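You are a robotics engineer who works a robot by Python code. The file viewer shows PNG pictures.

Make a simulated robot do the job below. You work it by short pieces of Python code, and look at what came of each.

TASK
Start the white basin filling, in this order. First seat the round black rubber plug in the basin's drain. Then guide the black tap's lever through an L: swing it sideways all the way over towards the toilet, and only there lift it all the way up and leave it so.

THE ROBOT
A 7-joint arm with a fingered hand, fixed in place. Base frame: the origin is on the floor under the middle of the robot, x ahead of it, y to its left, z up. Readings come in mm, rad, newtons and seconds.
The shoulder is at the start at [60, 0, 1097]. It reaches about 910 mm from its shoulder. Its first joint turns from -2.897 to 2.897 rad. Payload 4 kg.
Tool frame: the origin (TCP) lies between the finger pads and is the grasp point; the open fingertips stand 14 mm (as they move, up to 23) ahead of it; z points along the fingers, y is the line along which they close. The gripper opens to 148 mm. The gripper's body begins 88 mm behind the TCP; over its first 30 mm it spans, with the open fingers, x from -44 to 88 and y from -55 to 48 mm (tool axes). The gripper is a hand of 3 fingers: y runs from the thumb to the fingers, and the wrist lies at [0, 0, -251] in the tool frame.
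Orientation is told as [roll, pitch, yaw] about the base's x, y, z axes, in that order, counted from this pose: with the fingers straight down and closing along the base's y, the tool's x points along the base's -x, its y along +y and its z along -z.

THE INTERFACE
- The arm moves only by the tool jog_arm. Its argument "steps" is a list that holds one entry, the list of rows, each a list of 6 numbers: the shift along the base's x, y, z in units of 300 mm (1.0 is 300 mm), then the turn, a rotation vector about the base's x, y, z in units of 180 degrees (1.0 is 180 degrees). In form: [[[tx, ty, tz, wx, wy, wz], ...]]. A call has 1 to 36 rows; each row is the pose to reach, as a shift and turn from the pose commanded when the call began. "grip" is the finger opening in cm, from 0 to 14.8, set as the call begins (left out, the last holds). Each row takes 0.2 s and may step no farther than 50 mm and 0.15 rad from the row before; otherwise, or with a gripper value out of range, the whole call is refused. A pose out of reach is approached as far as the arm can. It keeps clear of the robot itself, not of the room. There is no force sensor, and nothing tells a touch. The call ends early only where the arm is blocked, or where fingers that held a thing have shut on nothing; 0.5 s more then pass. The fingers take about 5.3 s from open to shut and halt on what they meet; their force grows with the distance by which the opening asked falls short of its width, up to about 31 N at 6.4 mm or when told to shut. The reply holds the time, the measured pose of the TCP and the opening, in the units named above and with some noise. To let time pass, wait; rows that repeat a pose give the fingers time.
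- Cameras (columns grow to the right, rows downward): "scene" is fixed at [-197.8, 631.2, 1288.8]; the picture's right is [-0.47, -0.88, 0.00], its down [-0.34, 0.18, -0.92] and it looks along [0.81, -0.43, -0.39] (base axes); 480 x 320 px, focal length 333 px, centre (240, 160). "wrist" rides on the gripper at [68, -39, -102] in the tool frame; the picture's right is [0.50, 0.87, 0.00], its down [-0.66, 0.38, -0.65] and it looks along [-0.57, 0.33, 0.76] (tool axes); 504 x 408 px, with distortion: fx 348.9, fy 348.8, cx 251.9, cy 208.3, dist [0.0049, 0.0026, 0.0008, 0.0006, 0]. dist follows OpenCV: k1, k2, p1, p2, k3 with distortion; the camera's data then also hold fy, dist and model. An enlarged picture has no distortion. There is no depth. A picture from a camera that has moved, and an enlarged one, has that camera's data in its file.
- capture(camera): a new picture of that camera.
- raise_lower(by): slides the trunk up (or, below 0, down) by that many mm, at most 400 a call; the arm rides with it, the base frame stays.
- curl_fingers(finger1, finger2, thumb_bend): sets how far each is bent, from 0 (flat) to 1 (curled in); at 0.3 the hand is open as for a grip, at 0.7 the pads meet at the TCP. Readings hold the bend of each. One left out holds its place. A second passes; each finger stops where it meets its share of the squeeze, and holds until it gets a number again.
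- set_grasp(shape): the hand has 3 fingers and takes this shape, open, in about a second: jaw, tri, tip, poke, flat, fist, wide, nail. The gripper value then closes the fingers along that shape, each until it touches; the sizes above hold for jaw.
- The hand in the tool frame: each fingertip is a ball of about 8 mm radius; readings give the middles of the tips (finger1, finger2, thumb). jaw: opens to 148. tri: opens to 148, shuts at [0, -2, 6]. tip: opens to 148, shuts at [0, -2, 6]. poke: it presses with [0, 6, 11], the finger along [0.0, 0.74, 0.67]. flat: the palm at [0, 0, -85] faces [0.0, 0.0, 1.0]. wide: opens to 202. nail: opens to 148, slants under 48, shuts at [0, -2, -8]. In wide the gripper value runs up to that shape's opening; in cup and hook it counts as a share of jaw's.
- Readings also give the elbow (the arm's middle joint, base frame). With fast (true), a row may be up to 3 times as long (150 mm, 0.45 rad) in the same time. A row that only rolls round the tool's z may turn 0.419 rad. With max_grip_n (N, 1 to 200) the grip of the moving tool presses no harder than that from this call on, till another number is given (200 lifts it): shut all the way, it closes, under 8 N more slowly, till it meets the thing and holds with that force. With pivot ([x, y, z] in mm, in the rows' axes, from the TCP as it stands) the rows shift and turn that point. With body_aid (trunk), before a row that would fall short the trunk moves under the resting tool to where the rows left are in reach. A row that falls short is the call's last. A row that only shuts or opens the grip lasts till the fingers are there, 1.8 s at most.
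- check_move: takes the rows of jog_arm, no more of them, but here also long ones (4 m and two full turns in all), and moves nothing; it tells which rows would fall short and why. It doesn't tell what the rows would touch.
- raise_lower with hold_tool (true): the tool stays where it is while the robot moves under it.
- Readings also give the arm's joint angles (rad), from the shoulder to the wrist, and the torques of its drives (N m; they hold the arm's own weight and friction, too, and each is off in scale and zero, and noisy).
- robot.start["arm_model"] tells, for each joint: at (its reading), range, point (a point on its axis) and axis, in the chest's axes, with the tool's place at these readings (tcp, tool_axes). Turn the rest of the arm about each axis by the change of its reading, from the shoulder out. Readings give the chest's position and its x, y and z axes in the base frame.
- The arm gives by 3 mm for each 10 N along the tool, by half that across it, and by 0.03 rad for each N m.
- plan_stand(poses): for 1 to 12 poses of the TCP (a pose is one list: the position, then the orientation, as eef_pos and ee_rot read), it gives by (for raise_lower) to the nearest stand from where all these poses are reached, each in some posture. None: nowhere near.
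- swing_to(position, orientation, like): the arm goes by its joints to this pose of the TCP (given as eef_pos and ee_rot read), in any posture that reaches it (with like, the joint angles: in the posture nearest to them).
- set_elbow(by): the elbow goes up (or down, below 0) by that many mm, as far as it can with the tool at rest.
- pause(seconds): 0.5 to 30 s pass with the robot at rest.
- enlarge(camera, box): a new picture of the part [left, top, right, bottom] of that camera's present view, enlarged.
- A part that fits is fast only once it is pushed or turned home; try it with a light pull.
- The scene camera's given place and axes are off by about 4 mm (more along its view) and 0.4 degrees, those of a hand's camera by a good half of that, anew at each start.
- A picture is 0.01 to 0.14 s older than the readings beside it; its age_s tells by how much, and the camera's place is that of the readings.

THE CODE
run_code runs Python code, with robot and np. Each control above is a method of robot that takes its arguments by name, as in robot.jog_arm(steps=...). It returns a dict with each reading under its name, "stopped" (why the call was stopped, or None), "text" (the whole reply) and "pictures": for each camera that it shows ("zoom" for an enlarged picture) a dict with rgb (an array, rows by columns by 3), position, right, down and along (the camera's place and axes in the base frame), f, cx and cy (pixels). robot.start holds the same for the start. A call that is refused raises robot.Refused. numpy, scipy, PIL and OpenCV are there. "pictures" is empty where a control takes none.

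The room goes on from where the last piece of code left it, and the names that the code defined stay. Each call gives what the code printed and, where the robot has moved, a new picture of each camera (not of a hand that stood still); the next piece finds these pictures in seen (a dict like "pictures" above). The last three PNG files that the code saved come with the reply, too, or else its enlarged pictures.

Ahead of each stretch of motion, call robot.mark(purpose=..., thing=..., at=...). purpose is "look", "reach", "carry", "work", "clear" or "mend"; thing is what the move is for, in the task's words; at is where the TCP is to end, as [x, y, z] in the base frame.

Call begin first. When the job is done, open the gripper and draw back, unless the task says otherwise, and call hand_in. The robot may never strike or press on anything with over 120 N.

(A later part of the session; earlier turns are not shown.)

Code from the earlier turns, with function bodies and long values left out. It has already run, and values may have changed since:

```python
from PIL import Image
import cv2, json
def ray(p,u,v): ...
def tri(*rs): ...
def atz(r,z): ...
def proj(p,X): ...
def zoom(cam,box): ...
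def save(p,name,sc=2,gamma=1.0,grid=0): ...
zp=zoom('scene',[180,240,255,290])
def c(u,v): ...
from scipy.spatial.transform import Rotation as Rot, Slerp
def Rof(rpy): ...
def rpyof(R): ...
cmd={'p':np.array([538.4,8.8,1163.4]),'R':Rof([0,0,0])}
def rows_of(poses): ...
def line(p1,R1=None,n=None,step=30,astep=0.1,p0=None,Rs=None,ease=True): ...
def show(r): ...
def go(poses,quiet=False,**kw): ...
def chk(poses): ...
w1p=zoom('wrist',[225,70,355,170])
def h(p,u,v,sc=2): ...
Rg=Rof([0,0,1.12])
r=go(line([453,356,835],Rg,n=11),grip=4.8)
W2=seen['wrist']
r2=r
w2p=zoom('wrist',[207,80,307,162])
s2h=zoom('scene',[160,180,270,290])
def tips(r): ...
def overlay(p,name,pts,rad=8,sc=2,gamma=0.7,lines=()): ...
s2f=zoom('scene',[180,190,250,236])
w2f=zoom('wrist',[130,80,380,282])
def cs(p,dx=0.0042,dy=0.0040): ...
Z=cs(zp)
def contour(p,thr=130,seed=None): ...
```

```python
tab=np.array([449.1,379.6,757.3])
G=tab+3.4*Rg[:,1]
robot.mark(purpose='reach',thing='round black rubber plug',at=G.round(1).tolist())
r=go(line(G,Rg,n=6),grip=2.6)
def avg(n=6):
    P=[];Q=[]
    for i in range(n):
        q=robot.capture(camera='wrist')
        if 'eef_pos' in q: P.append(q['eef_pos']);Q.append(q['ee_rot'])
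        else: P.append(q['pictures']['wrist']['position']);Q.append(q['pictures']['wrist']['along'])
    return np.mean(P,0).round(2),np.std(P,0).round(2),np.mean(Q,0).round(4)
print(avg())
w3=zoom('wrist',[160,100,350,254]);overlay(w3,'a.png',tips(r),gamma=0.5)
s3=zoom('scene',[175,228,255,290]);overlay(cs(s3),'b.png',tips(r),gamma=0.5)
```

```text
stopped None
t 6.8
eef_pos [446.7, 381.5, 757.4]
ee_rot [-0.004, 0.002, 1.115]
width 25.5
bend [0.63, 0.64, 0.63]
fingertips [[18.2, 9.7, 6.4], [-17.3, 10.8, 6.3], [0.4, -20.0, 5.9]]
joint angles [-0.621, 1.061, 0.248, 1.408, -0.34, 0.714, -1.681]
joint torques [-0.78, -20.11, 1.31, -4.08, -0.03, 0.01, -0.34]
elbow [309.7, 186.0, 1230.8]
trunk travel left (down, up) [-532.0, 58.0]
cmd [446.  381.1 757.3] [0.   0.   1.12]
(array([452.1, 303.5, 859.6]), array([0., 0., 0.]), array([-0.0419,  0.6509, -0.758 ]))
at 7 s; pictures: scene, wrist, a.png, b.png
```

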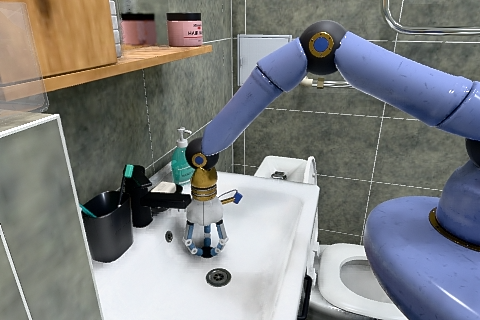

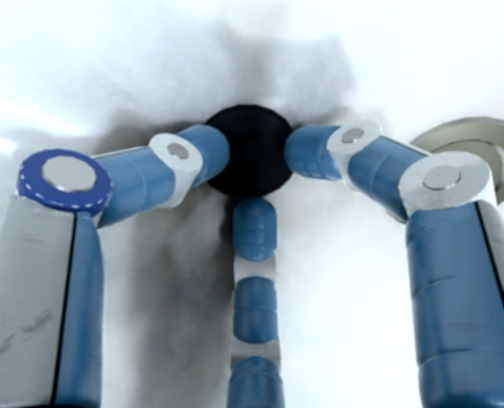

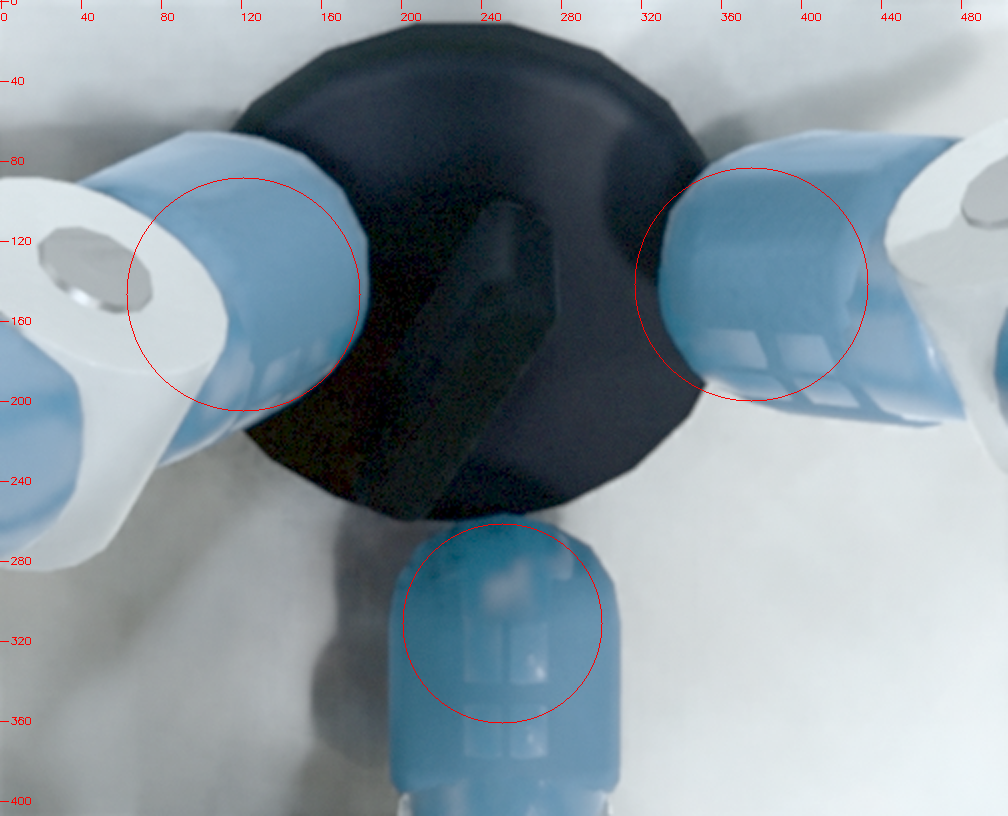

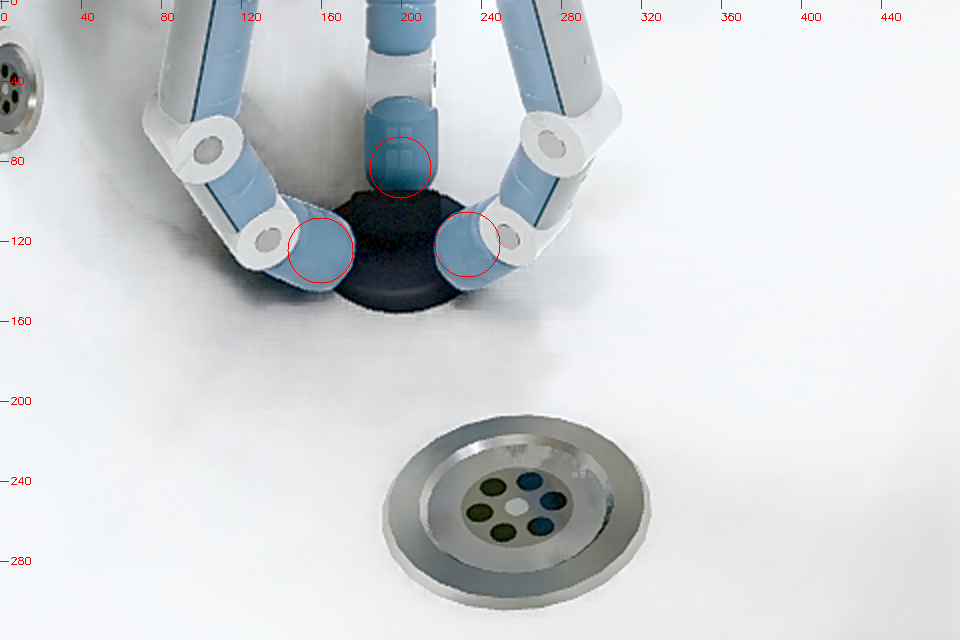

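```python
r3=r
print('near',tri(h(w3,520,315),h(Z,396,87)),tri(h(w3,520,315),h(w2p,595,418)))
print('disc',tri(h(w3,466,298),h(Z,347,146)),tri(h(w3,466,298),h(w2p,506,437)))
G2=G-[0,0,0.7]
r=go([(G2,Rg)]*5,grip=0,max_grip_n=20)
w4=zoom('wrist',[160,85,350,239]);save(w4,'a.png',2,0.45,40)
s4=zoom('scene',[175,228,255,290]);save(s4,'b.png',2,0.5,40)
```

```text
near (array([445.7, 370.2, 755.3]), [0.1, 0.1]) (array([445.6, 367.6, 759.5]), [0.4, 0.4])
disc (array([449.5, 378.9, 741. ]), [0.7, 0.7]) (array([448.9, 380.3, 737.7]), [0.0, 0.0])
stopped None
t 9.0
eef_pos [445.7, 381.9, 757.6]
ee_rot [-0.006, 0.0, 1.115]
width 11.7
bend [0.71, 0.71, 0.67]
fingertips [[6.9, 6.3, 2.3], [-4.7, 5.5, 2.0], [0.6, -10.1, 4.5]]
joint angles [-0.623, 1.061, 0.248, 1.412, -0.34, 0.709, -1.679]
joint torques [-0.1, -20.44, 1.17, -4.63, -0.17, 0.04, -0.38]
elbow [306.6, 187.1, 1235.2]
trunk travel left (down, up) [-532.0, 58.0]
cmd [446.  381.1 756.6] [0.   0.   1.12]
at 9 s; pictures: scene, wrist, a.png, b.png
```

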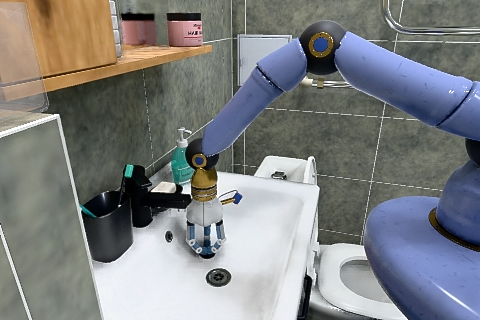

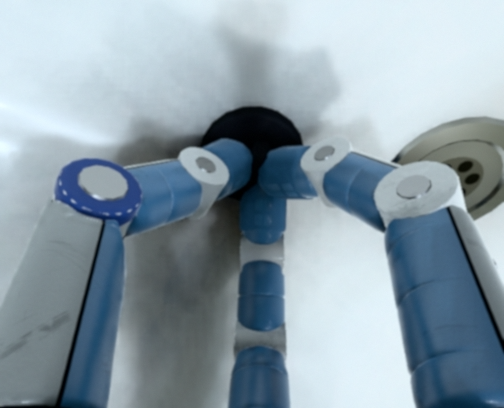

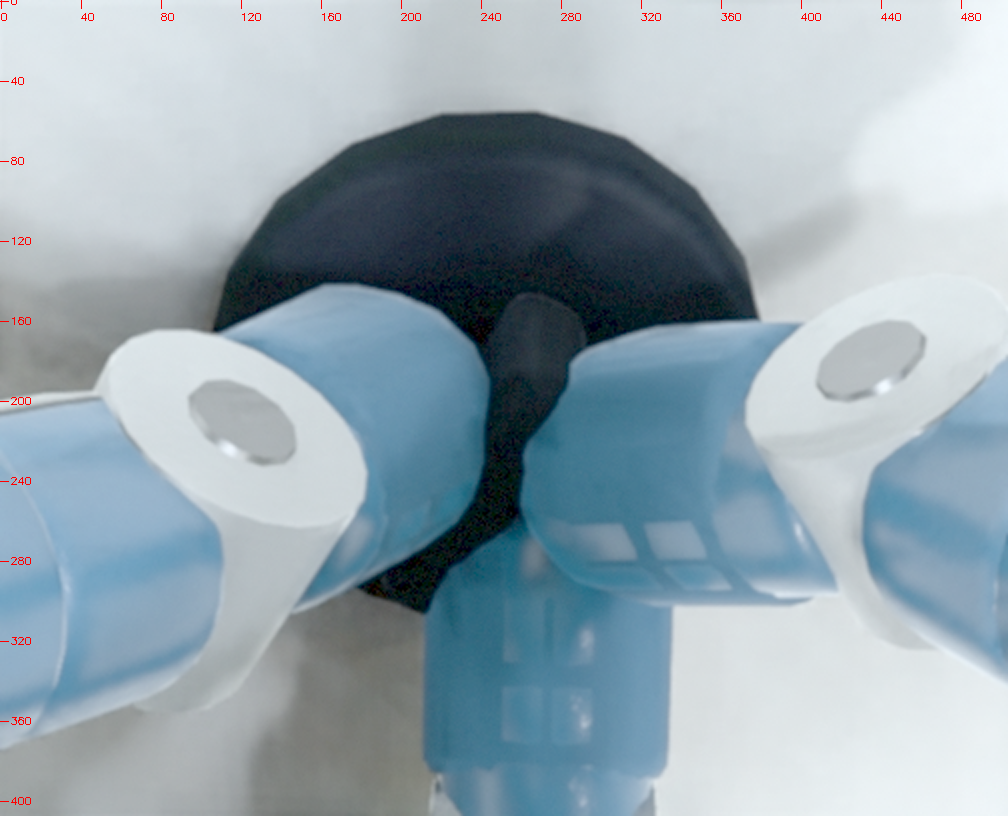

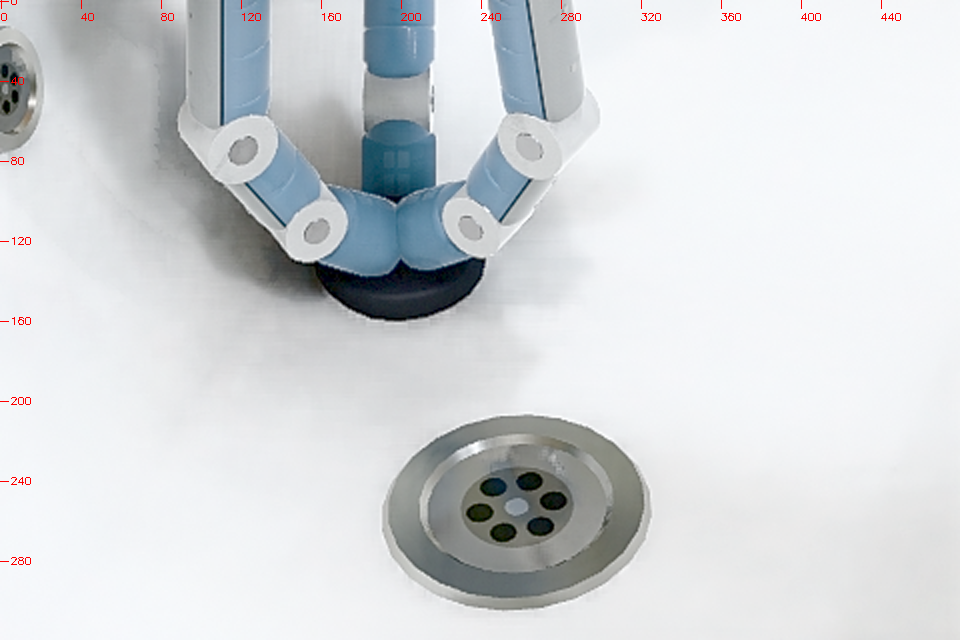

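```python
r4=r
D=np.array([357.7,389.9])
robot.mark(purpose='carry',thing='round black rubber plug',at=[357,390,759])
r=go(line(G2+[0,0,16],n=2))
w5=zoom('wrist',[160,85,350,239]);save(w5,'a.png',2,0.45,40)
s5=zoom('scene',[175,228,255,290]);save(s5,'b.png',2,0.5,40)
w5d=zoom('wrist',[360,85,504,225]);save(w5d,'c.png',2,0.8,40)
```

```text
stopped None
t 9.9
eef_pos [447.4, 380.8, 773.0]
ee_rot [-0.004, 0.0, 1.115]
width 11.7
bend [0.71, 0.71, 0.67]
fingertips [[6.9, 6.3, 2.3], [-4.7, 5.5, 2.0], [0.1, -11.2, 5.0]]
joint angles [-0.614, 1.028, 0.257, 1.422, -0.337, 0.733, -1.682]
joint torques [-0.79, -21.42, 1.51, -4.92, -0.13, 0.21, -0.36]
elbow [303.6, 185.3, 1241.3]
trunk travel left (down, up) [-532.0, 58.0]
cmd [446.  381.1 772.6] [0.   0.   1.12]
at 10 s; pictures: scene, wrist, a.png, b.png, c.png
```

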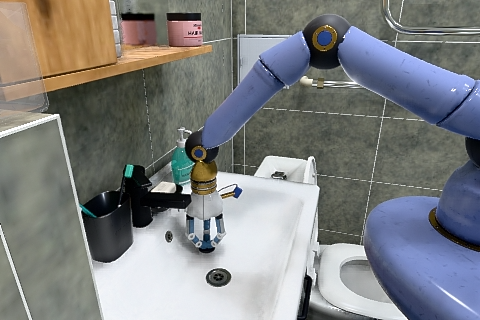

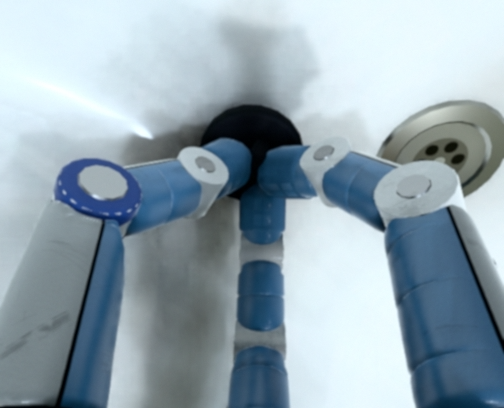

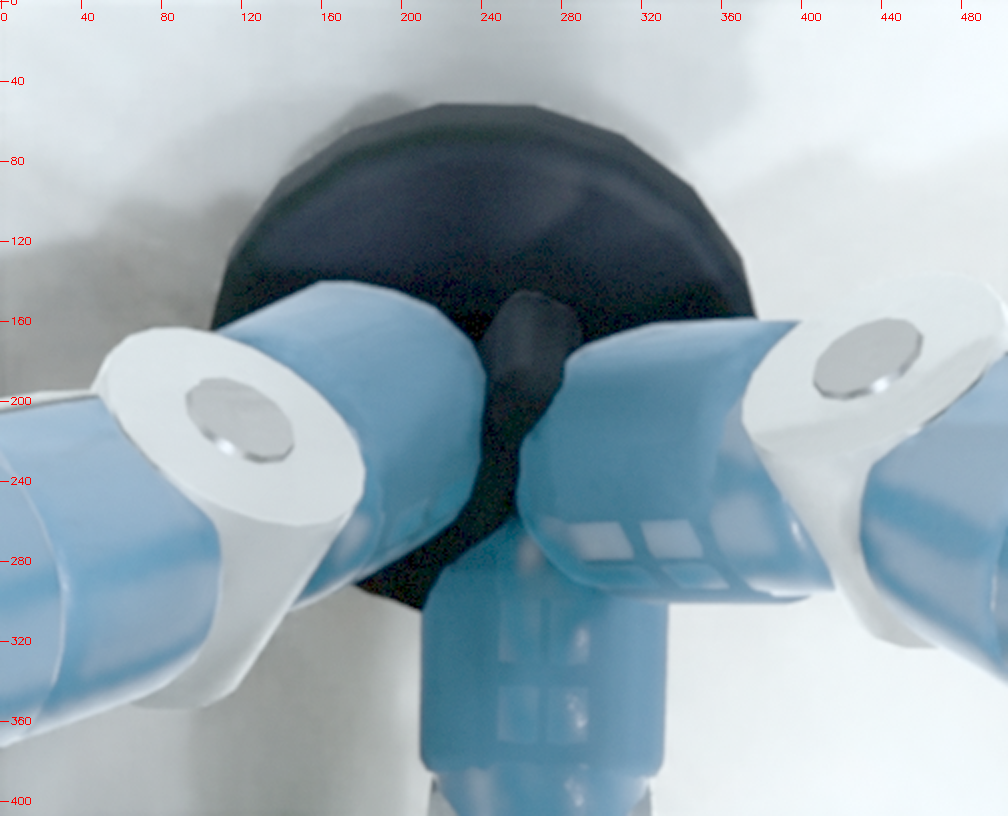

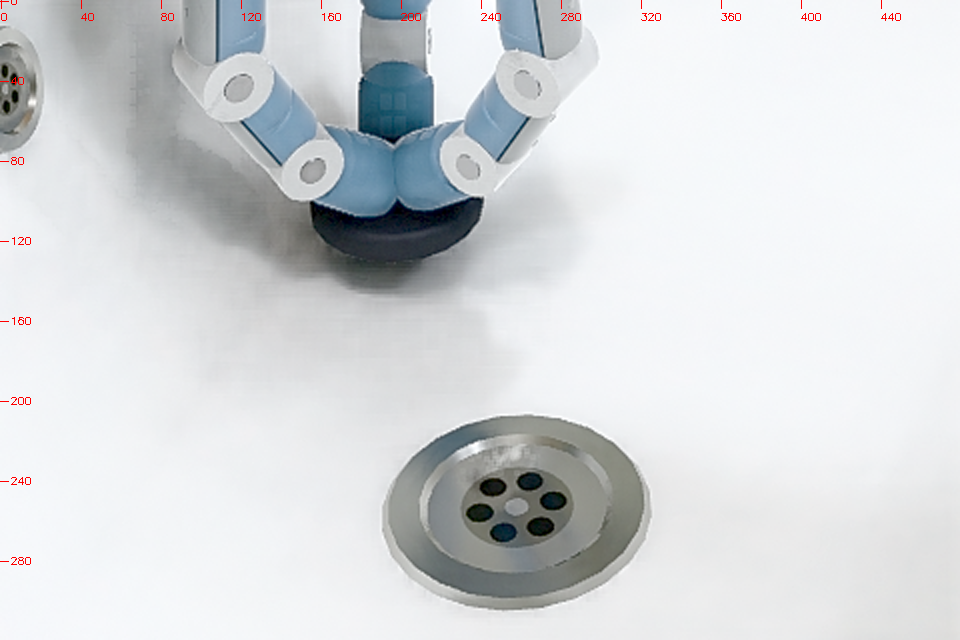

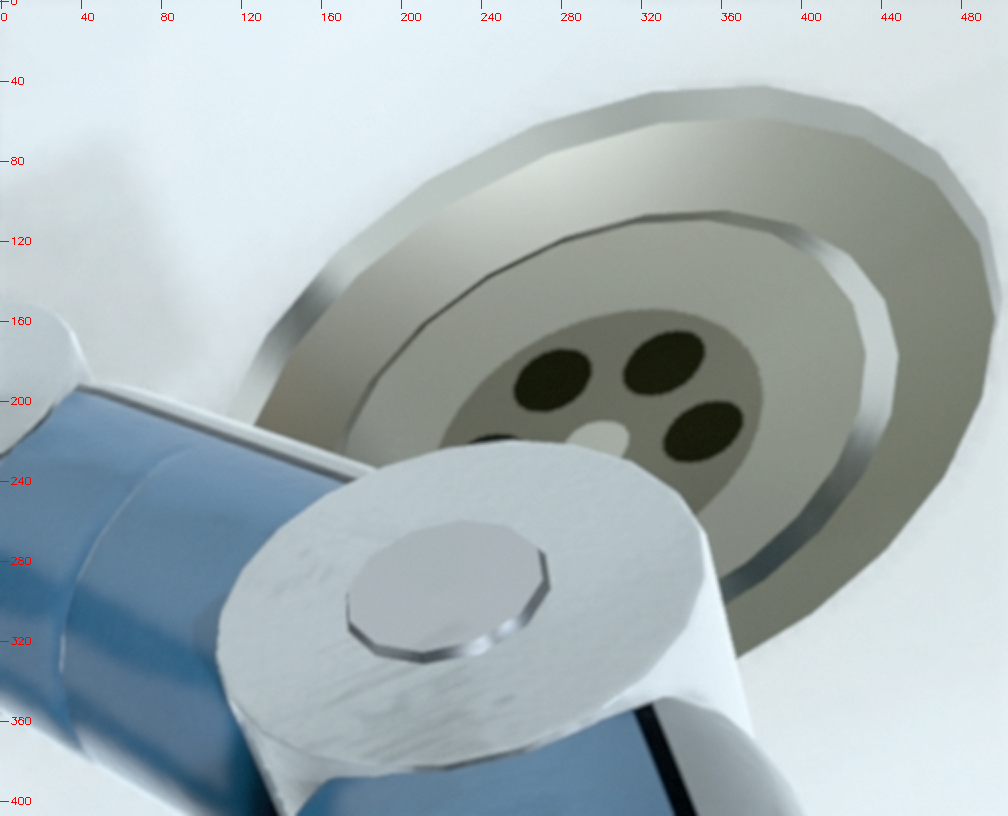

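```python
r5=r
print('drain',tri(h(Z,493.5,474.5),h(w1p,751,388),h(w5d,597,444)),tri(h(Z,493.5,474.5),h(w5d,597,444)),tri(h(w1p,751,388),h(w5d,597,444)))
Dn=tri(h(Z,493.5,474.5),h(w1p,751,388),h(w5d,597,444))[0]
assert np.linalg.norm(Dn[:2]-D)<4
H=np.array([Dn[0]-1.4,Dn[1]+2.2,767.])
def bez(P,n,Rs=None,Re=None):
    P=[np.asarray(p,float) for p in P];Rs=cmd['R'] if Rs is None else Rs;Re=Rs if Re is None else Re
    rv=Rot.from_matrix(Re@Rs.T).as_rotvec();out=[]
    for i in range(1,n+1):
        t=i/n;t=0.5*t+0.5*(3*t*t-2*t**3);Q=P
        while len(Q)>1: Q=[a+(b-a)*t for a,b in zip(Q[:-1],Q[1:])]
        out.append((Q[0],Rot.from_rotvec(rv*t).as_matrix()@Rs))
    return out
r=go(bez([cmd['p'],[425,358,774],[368,362,776],H],8))
w6=zoom('wrist',[150,50,354,215]);save(w6,'a.png',2,0.55,40)
s6=zoom('scene',[180,245,255,295]);save(s6,'b.png',2,0.6,40)
```

```text
drain (array([358.1, 389.5, 736. ]), [0.3, 1.0, 1.1]) (array([358.6, 388.9, 735.6]), [0.5, 0.5]) (array([357.4, 390.4, 734.2]), [0.9, 0.9])
stopped None
t 12.0
eef_pos [353.6, 390.4, 767.9]
ee_rot [0.002, 0.0, 1.122]
width 11.3
bend [0.71, 0.71, 0.67]
fingertips [[6.7, 5.3, 1.8], [-5.3, 4.6, 3.4], [0.1, -11.2, 5.0]]
joint angles [-0.745, 0.93, 0.241, 1.674, -0.351, 0.579, -1.506]
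joint torques [0.13, -20.53, 1.55, -4.54, -0.07, 0.01, -0.4]
elbow [266.9, 204.4, 1271.7]
trunk travel left (down, up) [-532.0, 58.0]
cmd [356.7 391.7 767. ] [0.   0.   1.12]
at 12 s; pictures: scene, wrist, a.png, b.png
```

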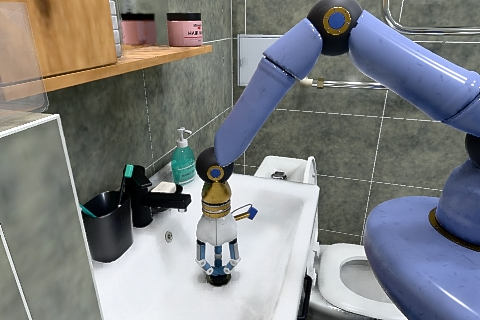

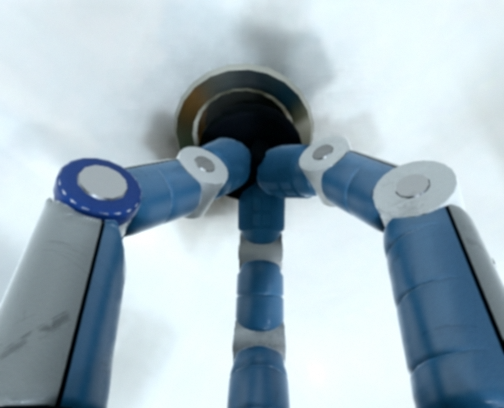

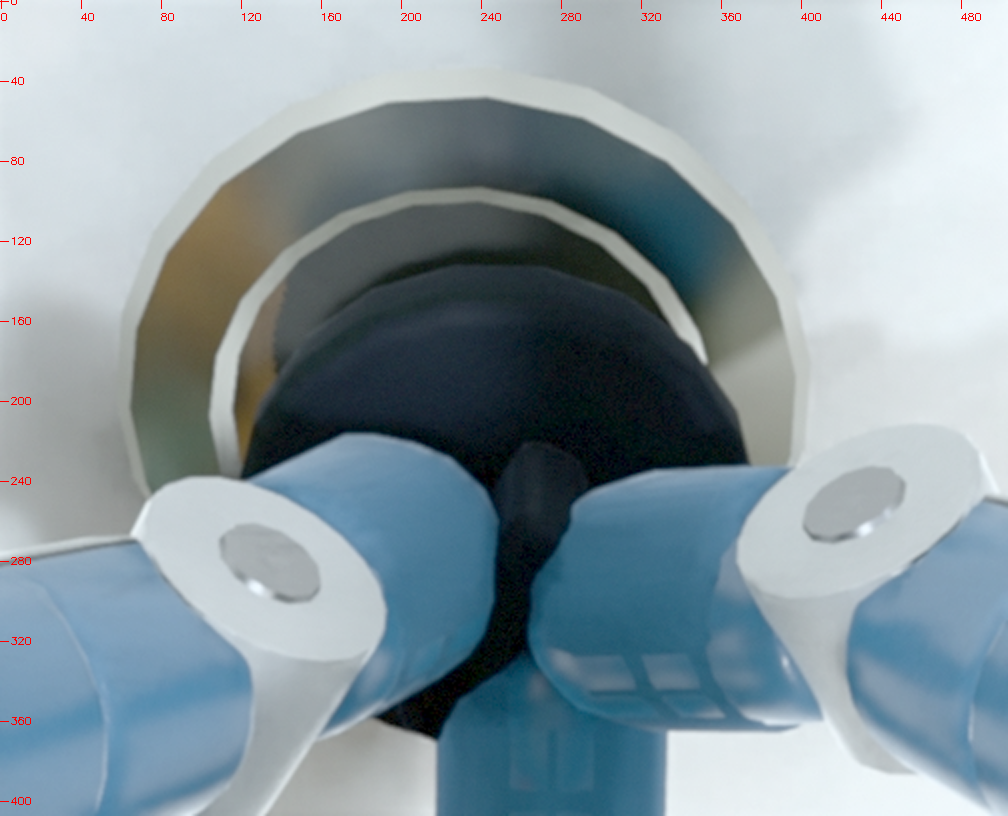

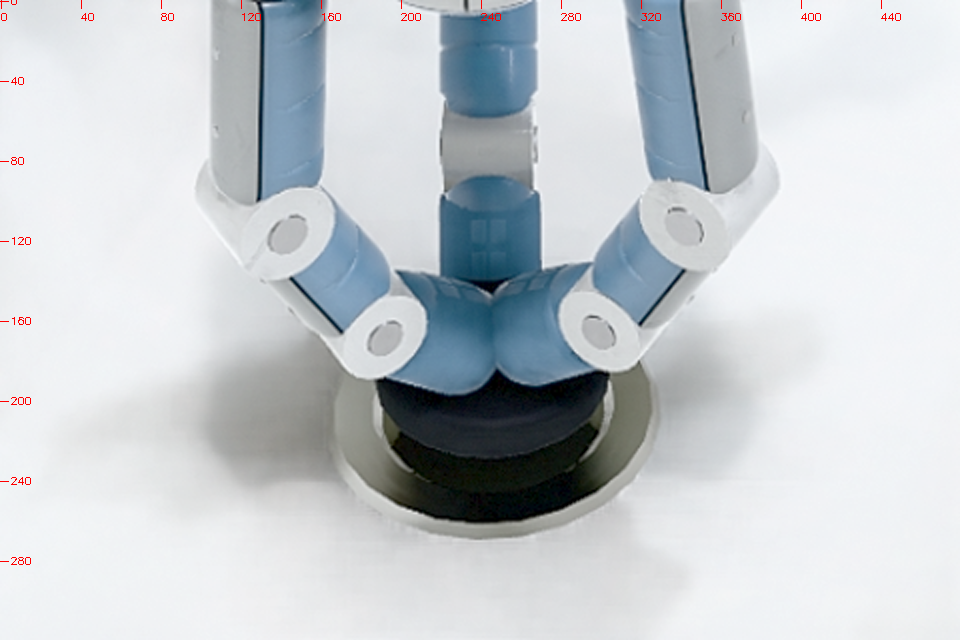

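```python
from scipy.optimize import least_squares
def fitc(obs,x0,fixr=None):
    def f(x):
        out=[]
        for p,pts in obs:
            for u,v in pts:
                o,d=h(p,u,v);X=o+d*(x[2]-o[2])/d[2]
                out.append(np.linalg.norm(X[:2]-x[:2])-x[3])
        if fixr: out.append(5*(x[3]-fixr))
        return out
    q=least_squares(f,x0);return q.x.round(2),np.round(np.abs(q.fun).max(),2)
S6=cs(s6)
print('ring',fitc([(w6,[(131,410),(137,328),(167,252),(222,186),(298,133),(390,102),(487,97),(582,117),(666,161),(732,222),(777,296),(796,376),(789,455)]),
 (Z,[(334,475),(653,470),(500,361),(490,586)])],[358,390,738,29]))
print('inner',fitc([(w6,[(209,415),(215,354),(240,296),(283,248),(341,211),(410,190),(482,187),(552,201),(614,231),(664,277),(698,332)]),
 (Z,[(373,472),(615,468),(497,384),(490,557)])],[358,390,738,22]))
print('plug',fitc([(w6,[(283,372),(327,322),(390,284),(464,265),(541,266),(611,290),(670,332)]),
 (S6,[(382,405),(408,436),(445,454),(490,460),(540,454),(578,434),(604,402)])],[358,390,745,21],fixr=20.8))
print('plug on floor',fitc([(w3,[(241,118),(278,77),(344,41),(424,23),(511,25),(598,52),(667,101)]),
 (w2p,[(264,193),(356,130),(463,97),(577,97),(681,131),(764,194)]),
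 (Z,[(252,190),(275,213),(310,230),(350,235),(395,226),(430,205)])],[449,380,735,21]))
```

```text
ring (array([358.92, 388.95, 736.51,  28.74]), np.float64(0.36))
inner (array([359.02, 388.92, 736.79,  21.95]), np.float64(0.2))
plug (array([356.  , 389.97, 745.97,  20.8 ]), np.float64(0.31))
plug on floor (array([449.04, 378.75, 736.85,  20.43]), np.float64(0.57))
at 12 s; pictures: none, as the robot has not moved
```

```python
r6=r
p=cmd['p'].copy()
r=go([(p+[2.2,-0.7,-3],Rg),(p+[3.0,-1.0,-7],Rg)])
w7=zoom('wrist',[150,50,354,215]);save(w7,'a.png',2,0.55,40)
s7=zoom('scene',[180,245,255,295]);save(s7,'b.png',2,0.6,40)
```

```text
stopped None
t 12.8
eef_pos [360.4, 391.5, 760.2]
ee_rot [0.004, 0.0, 1.122]
width 11.4
bend [0.71, 0.71, 0.67]
fingertips [[7.7, 5.0, 1.9], [-5.3, 4.6, 3.4], [0.1, -11.2, 5.0]]
joint angles [-0.74, 0.951, 0.237, 1.66, -0.356, 0.572, -1.513]
joint torques [-0.52, -19.93, 0.95, -4.24, -0.1, -0.02, -0.34]
elbow [274.5, 203.5, 1265.2]
trunk travel left (down, up) [-532.0, 58.0]
cmd [359.7 390.7 760. ] [0.   0.   1.12]
at 13 s; pictures: scene, wrist, a.png, b.png
```

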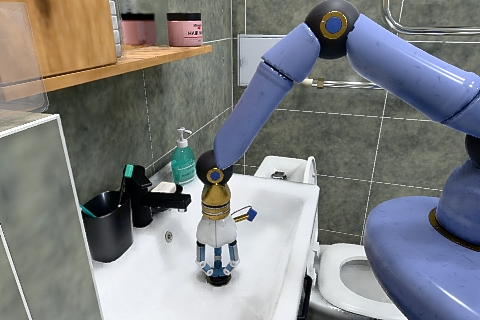

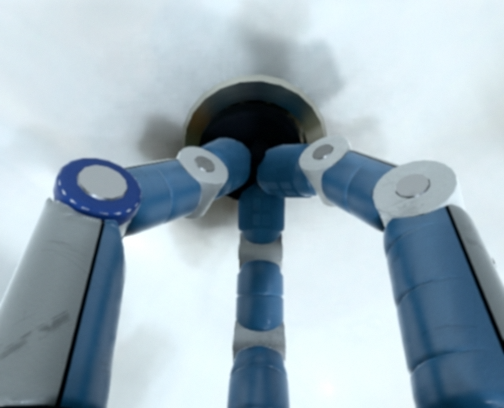

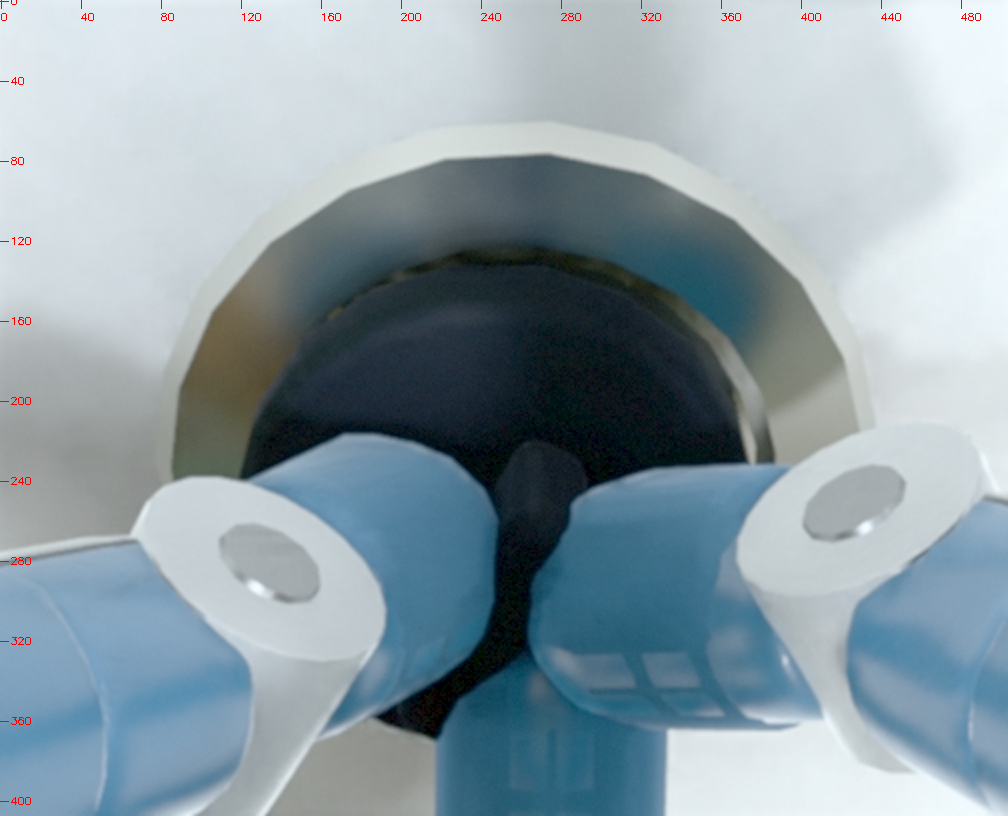

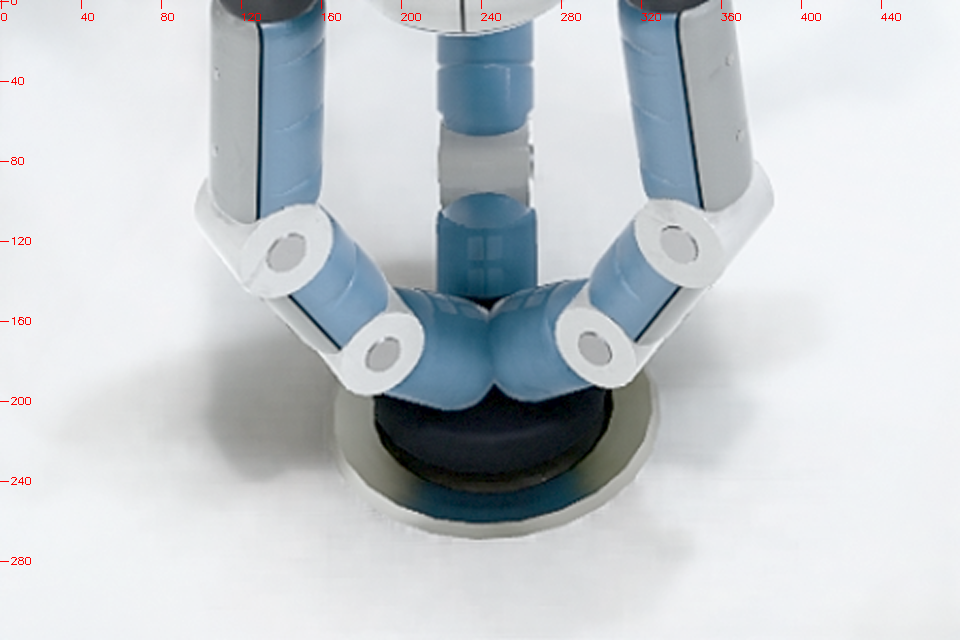

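```python
r7=r
p=cmd['p'].copy()
robot.mark(purpose='work',thing="plug in the basin's drain",at=[358.3,390.3,752.5])
r=go([(p+[-1.3,-0.4,-2.5],Rg),(p+[-1.4,-0.4,-5],Rg),(p+[-1.4,-0.4,-7.5],Rg)])
w8=zoom('wrist',[150,50,354,215]);save(w8,'a.png',2,0.55,40)
s8=zoom('scene',[180,245,255,295]);save(s8,'b.png',2,0.6,40)
```

```text
stopped None
t 13.7
eef_pos [358.9, 389.6, 756.2]
ee_rot [0.0, -0.005, 1.124]
width 11.3
bend [0.71, 0.71, 0.67]
fingertips [[7.7, 5.0, 1.9], [-5.3, 6.5, 3.3], [0.1, -11.2, 5.0]]
joint angles [-0.749, 0.958, 0.23, 1.66, -0.36, 0.564, -1.503]
joint torques [-0.74, -15.6, 0.46, -2.96, -0.17, -0.04, -0.35]
elbow [271.3, 204.0, 1258.3]
trunk travel left (down, up) [-532.0, 58.0]
cmd [358.3 390.3 752.5] [0.   0.   1.12]
at 14 s; pictures: scene, wrist, a.png, b.png
```

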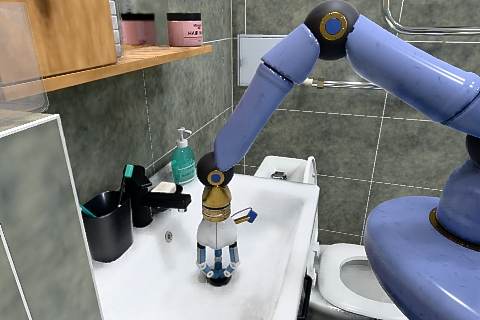

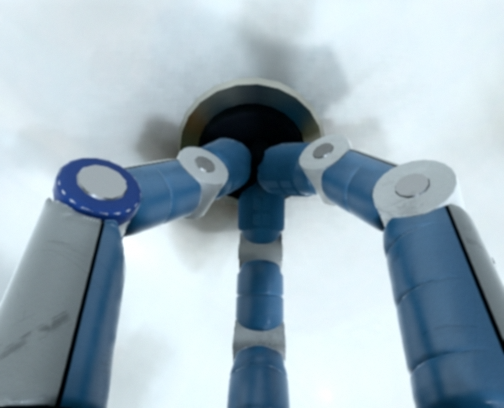

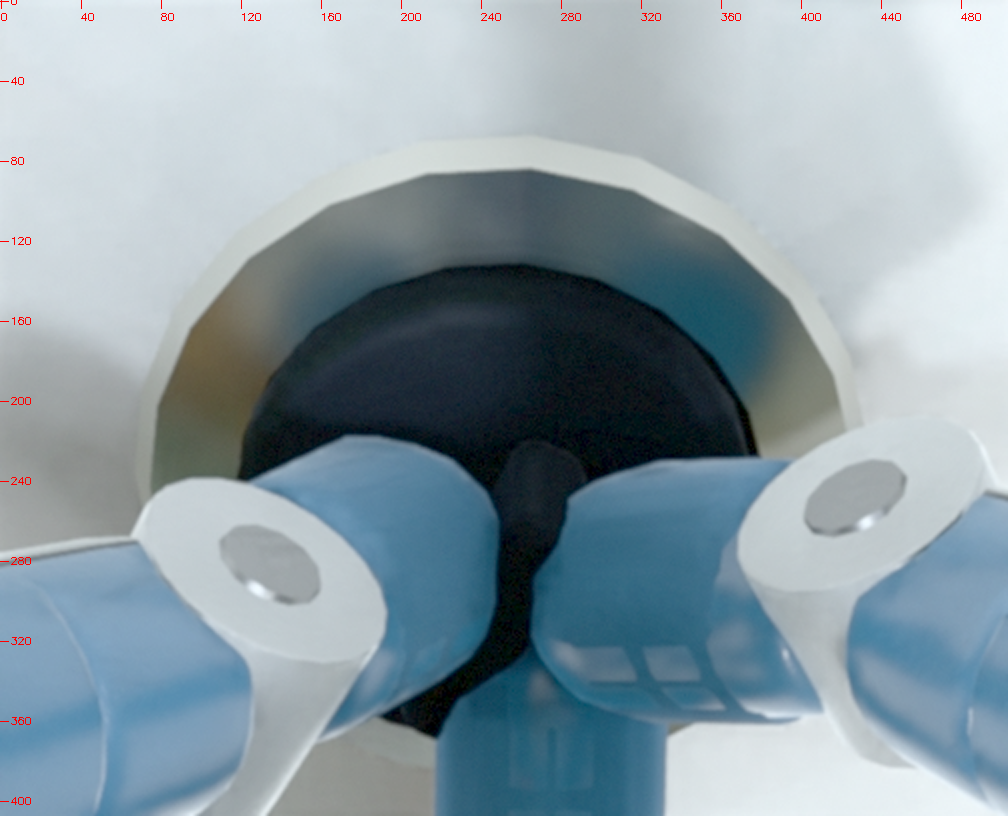

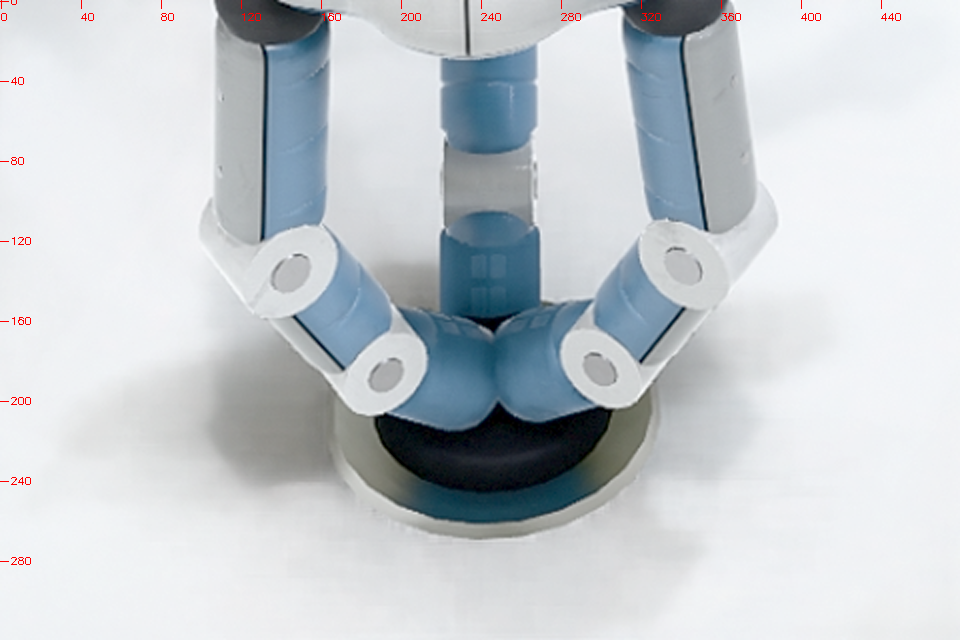

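```python
r8=r
p=cmd['p'].copy()
r=go([(p+[0,0,-2.5],Rg),(p+[0,0,-5],Rg)]);r9=r
s9=zoom('scene',[180,245,255,295]);save(s9,'a.png',2,0.6,40)
zn=r['eef_pos'][2]
q=np.array([p[0],p[1],max(zn,755.5)+2.0]) if zn>753.5 else None
if q is not None:
    r=go(line(q,n=3))
    s10=zoom('scene',[180,245,255,295]);save(s10,'b.png',2,0.6,40)
    w10=zoom('wrist',[150,50,354,215]);save(w10,'c.png',2,0.55,40)
```

```text
stopped None
t 14.6
eef_pos [360.0, 390.0, 755.8]
ee_rot [-0.007, -0.005, 1.121]
width 12.6
bend [0.71, 0.71, 0.67]
fingertips [[6.5, 5.5, 2.0], [-4.5, 7.1, 2.5], [0.9, -10.4, 3.8]]
joint angles [-0.752, 0.96, 0.225, 1.66, -0.365, 0.559, -1.499]
joint torques [-1.59, -9.57, 1.17, -0.42, 0.23, -0.12, -0.39]
elbow [269.8, 207.2, 1259.7]
trunk travel left (down, up) [-532.0, 58.0]
cmd [358.3 390.3 747.5] [0.   0.   1.12]
stopped None
t 15.4
eef_pos [358.2, 390.0, 758.5]
ee_rot [0.002, -0.002, 1.124]
width 12.1
bend [0.71, 0.71, 0.67]
fingertips [[6.5, 5.5, 2.0], [-4.5, 7.1, 2.5], [0.9, -10.4, 3.8]]
joint angles [-0.744, 0.953, 0.236, 1.662, -0.36, 0.567, -1.504]
joint torques [0.05, -19.07, 1.63, -4.81, -0.05, 0.19, -0.43]
elbow [273.2, 205.6, 1261.9]
trunk travel left (down, up) [-532.0, 58.0]
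cmd [358.3 390.3 757.8] [0.   0.   1.12]
at 15 s; pictures: scene, wrist, a.png, b.png, c.png
```

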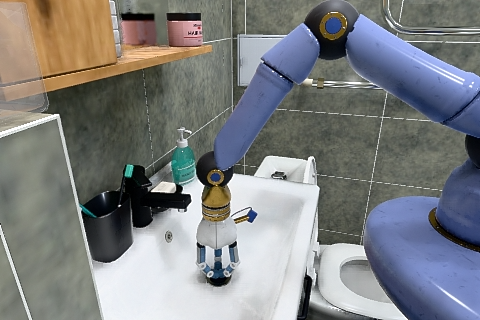

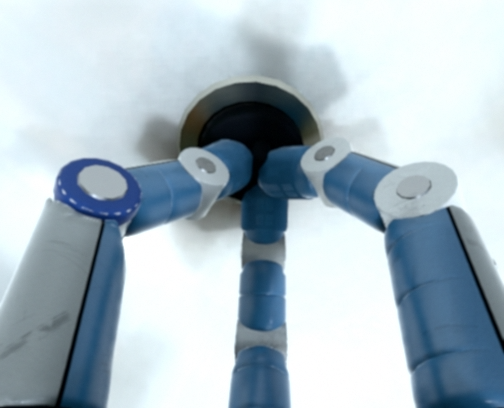

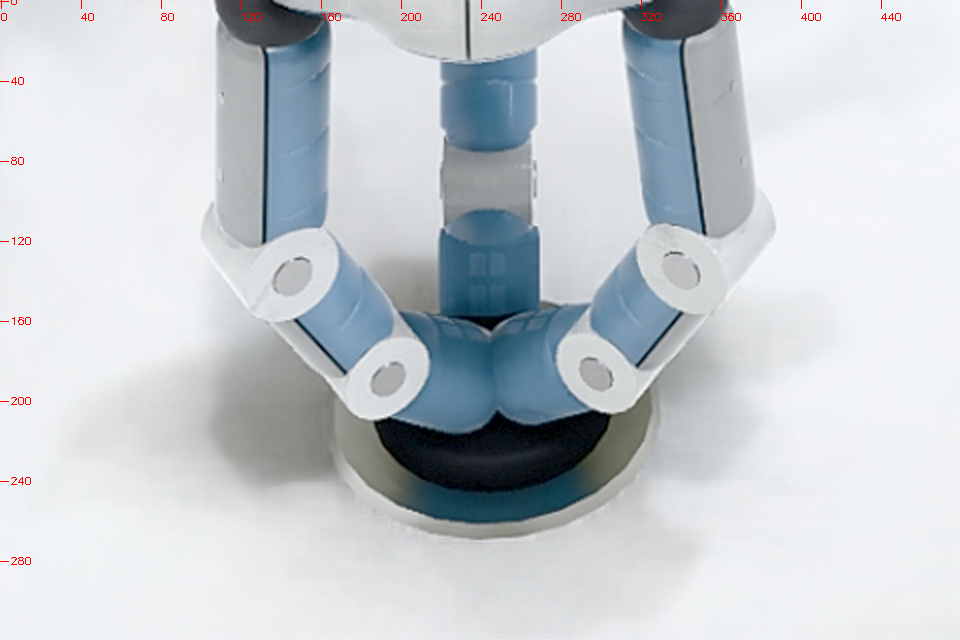

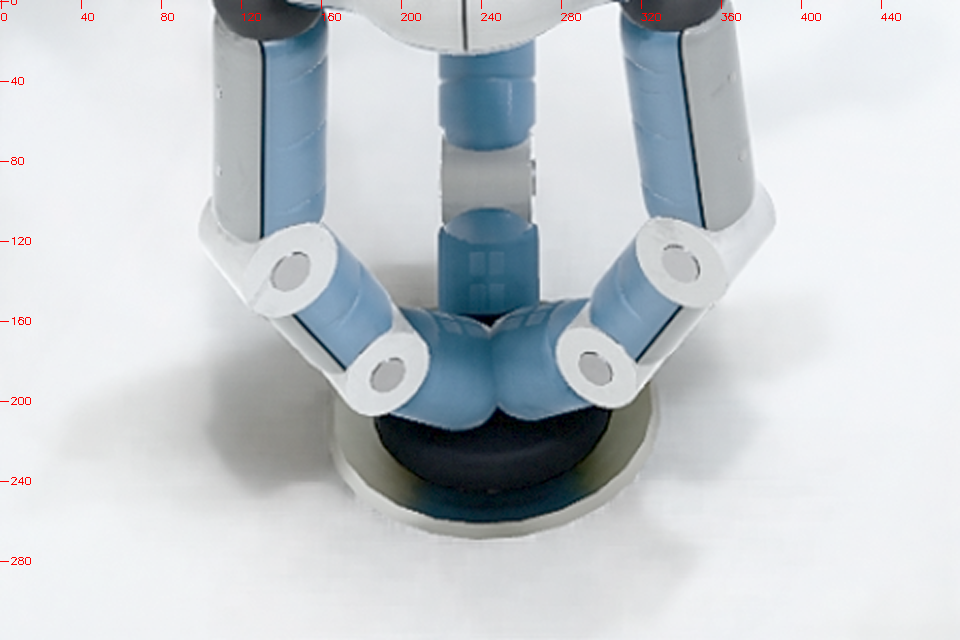

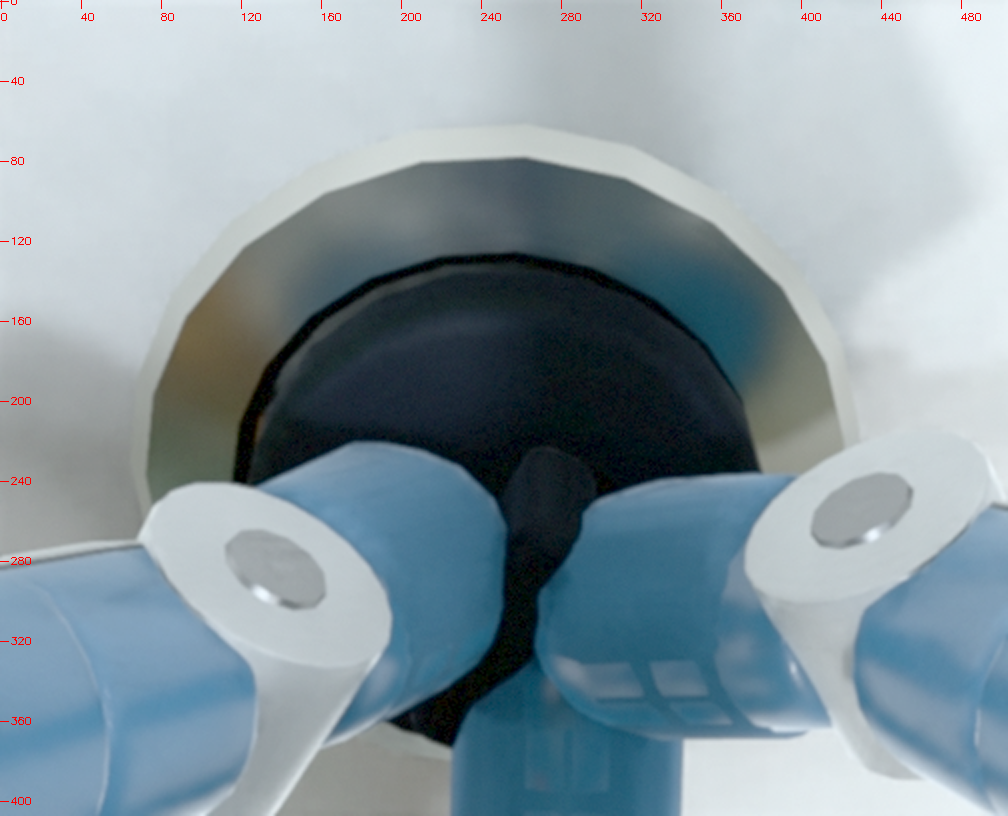

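```python
r10=r
def crop(p,box,sc,g):
    im=p['rgb'][box[1]:box[3],box[0]:box[2]].astype(np.float32)/255
    return cv2.resize((np.clip(im*2.2,0,1)**g*255).astype(np.uint8),None,fx=sc,fy=sc,interpolation=cv2.INTER_CUBIC)
Image.fromarray(np.vstack([crop(p,(160,180,335,275),4,0.6) for p in (s8,s9,s10)])).save('a.png')
Image.fromarray(np.vstack([crop(p,(100,110,400,260),3,0.6) for p in (w7,w8,w10)])).save('b.png')
for p in (s8,s9,s10): print(p['rgb'][222:250,240:255].mean((1,2)).round(0))
```

```text
[ 4.  4.  5.  6.  6.  7. 10. 13. 14. 12. 10.  8.  7.  6.  5.  5.  4.  3.
  3.  2.  2.  2.  1.  3.  9. 14. 15. 15.]
[ 3.  4.  4.  5.  6.  8. 11. 13. 13. 12.  9.  7.  6.  5.  5.  4.  4.  3.
  2.  3.  2.  1.  1.  4. 11. 16. 15. 16.]
[ 5.  5.  6.  6.  9. 12. 13. 13. 12. 10.  9.  8.  8.  8.  7.  6.  6.  5.
  4.  4.  4.  3.  3.  4.  3.  2.  3.  4.]
at 15 s; pictures: a.png, b.png
```

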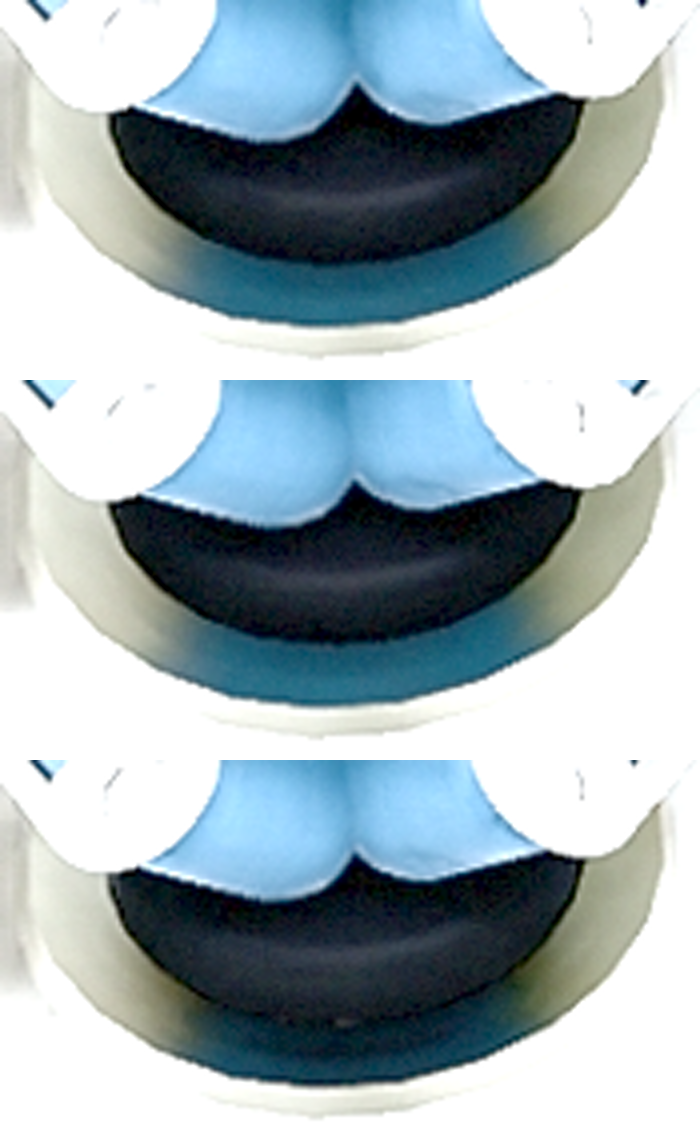

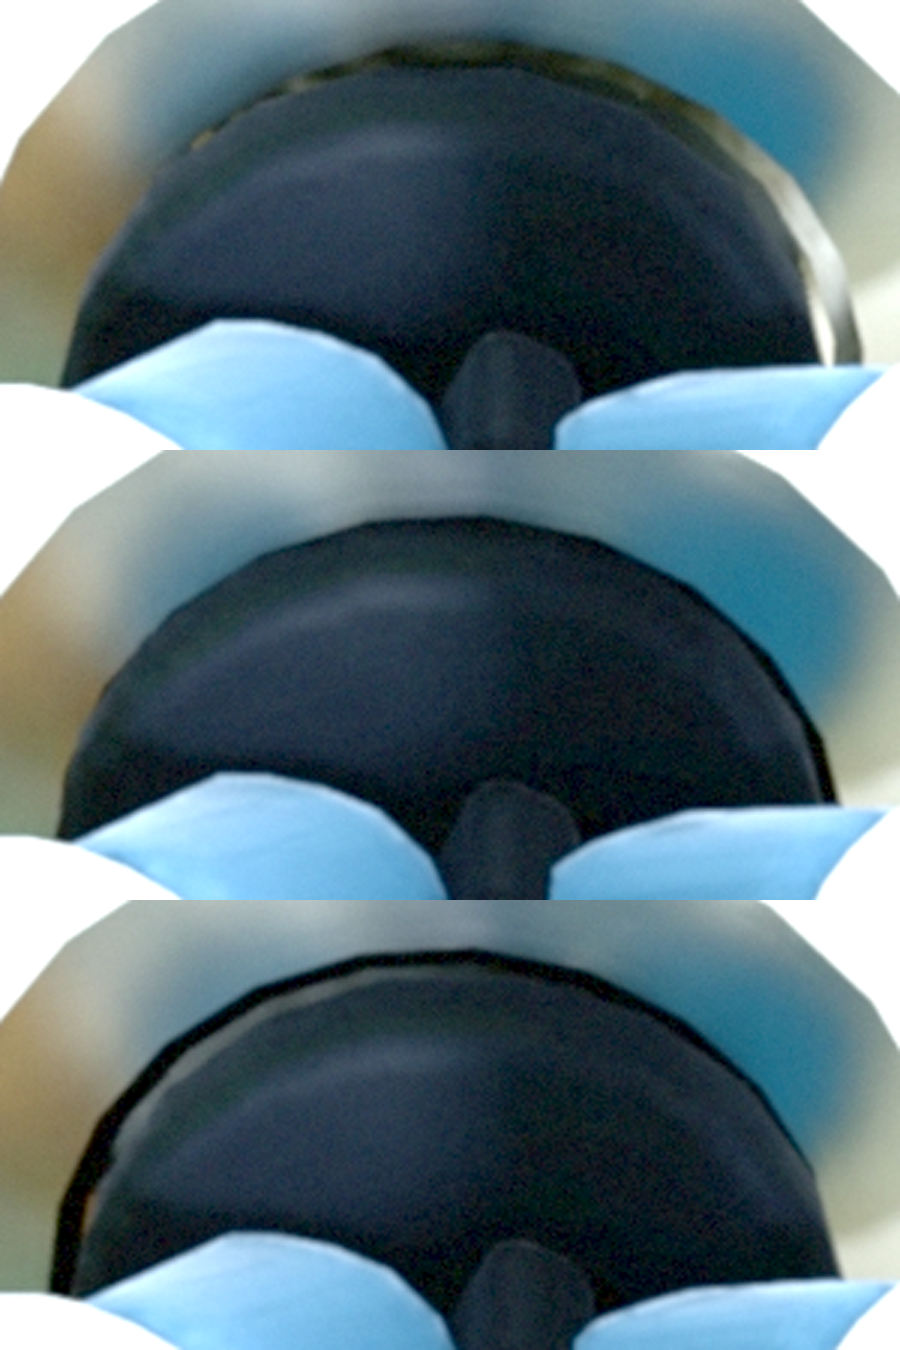

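```python
robot.mark(purpose='work',thing="plug in the basin's drain",at=[358.9,390.3,755])
xy=np.array([358.9,390.3])
r=go([(np.r_[xy,z],Rg) for z in (762,765,763,759,755,751,747,743.5,743.5)]);r11=r
s11=zoom('scene',[180,245,255,295]);save(s11,'a.png',2,0.5,40)
w11=zoom('wrist',[150,50,354,215]);save(w11,'b.png',2,0.5,40)
print(s11['rgb'][222:250,240:255].mean((1,2)).round(0))
```

```text
stopped None
t 17.3
eef_pos [359.7, 389.8, 755.6]
ee_rot [-0.007, -0.005, 1.122]
width 13.2
bend [0.71, 0.71, 0.67]
fingertips [[7.7, 7.2, 2.5], [-4.8, 7.8, 2.7], [-0.3, -9.4, 3.2]]
joint angles [-0.75, 0.965, 0.229, 1.655, -0.37, 0.56, -1.496]
joint torques [-1.88, -7.07, 0.67, -0.39, 0.08, -0.82, -0.39]
elbow [271.9, 205.7, 1258.1]
trunk travel left (down, up) [-532.0, 58.0]
cmd [358.9 390.3 743.5] [0.   0.   1.12]
[ 3.  4.  4.  5.  6.  6.  9. 12. 14. 13. 12.  9.  8.  7.  6.  5.  5.  4.
  3.  3.  2.  2.  2.  3.  9. 13. 14. 15.]
at 17 s; pictures: scene, wrist, a.png, b.png
```

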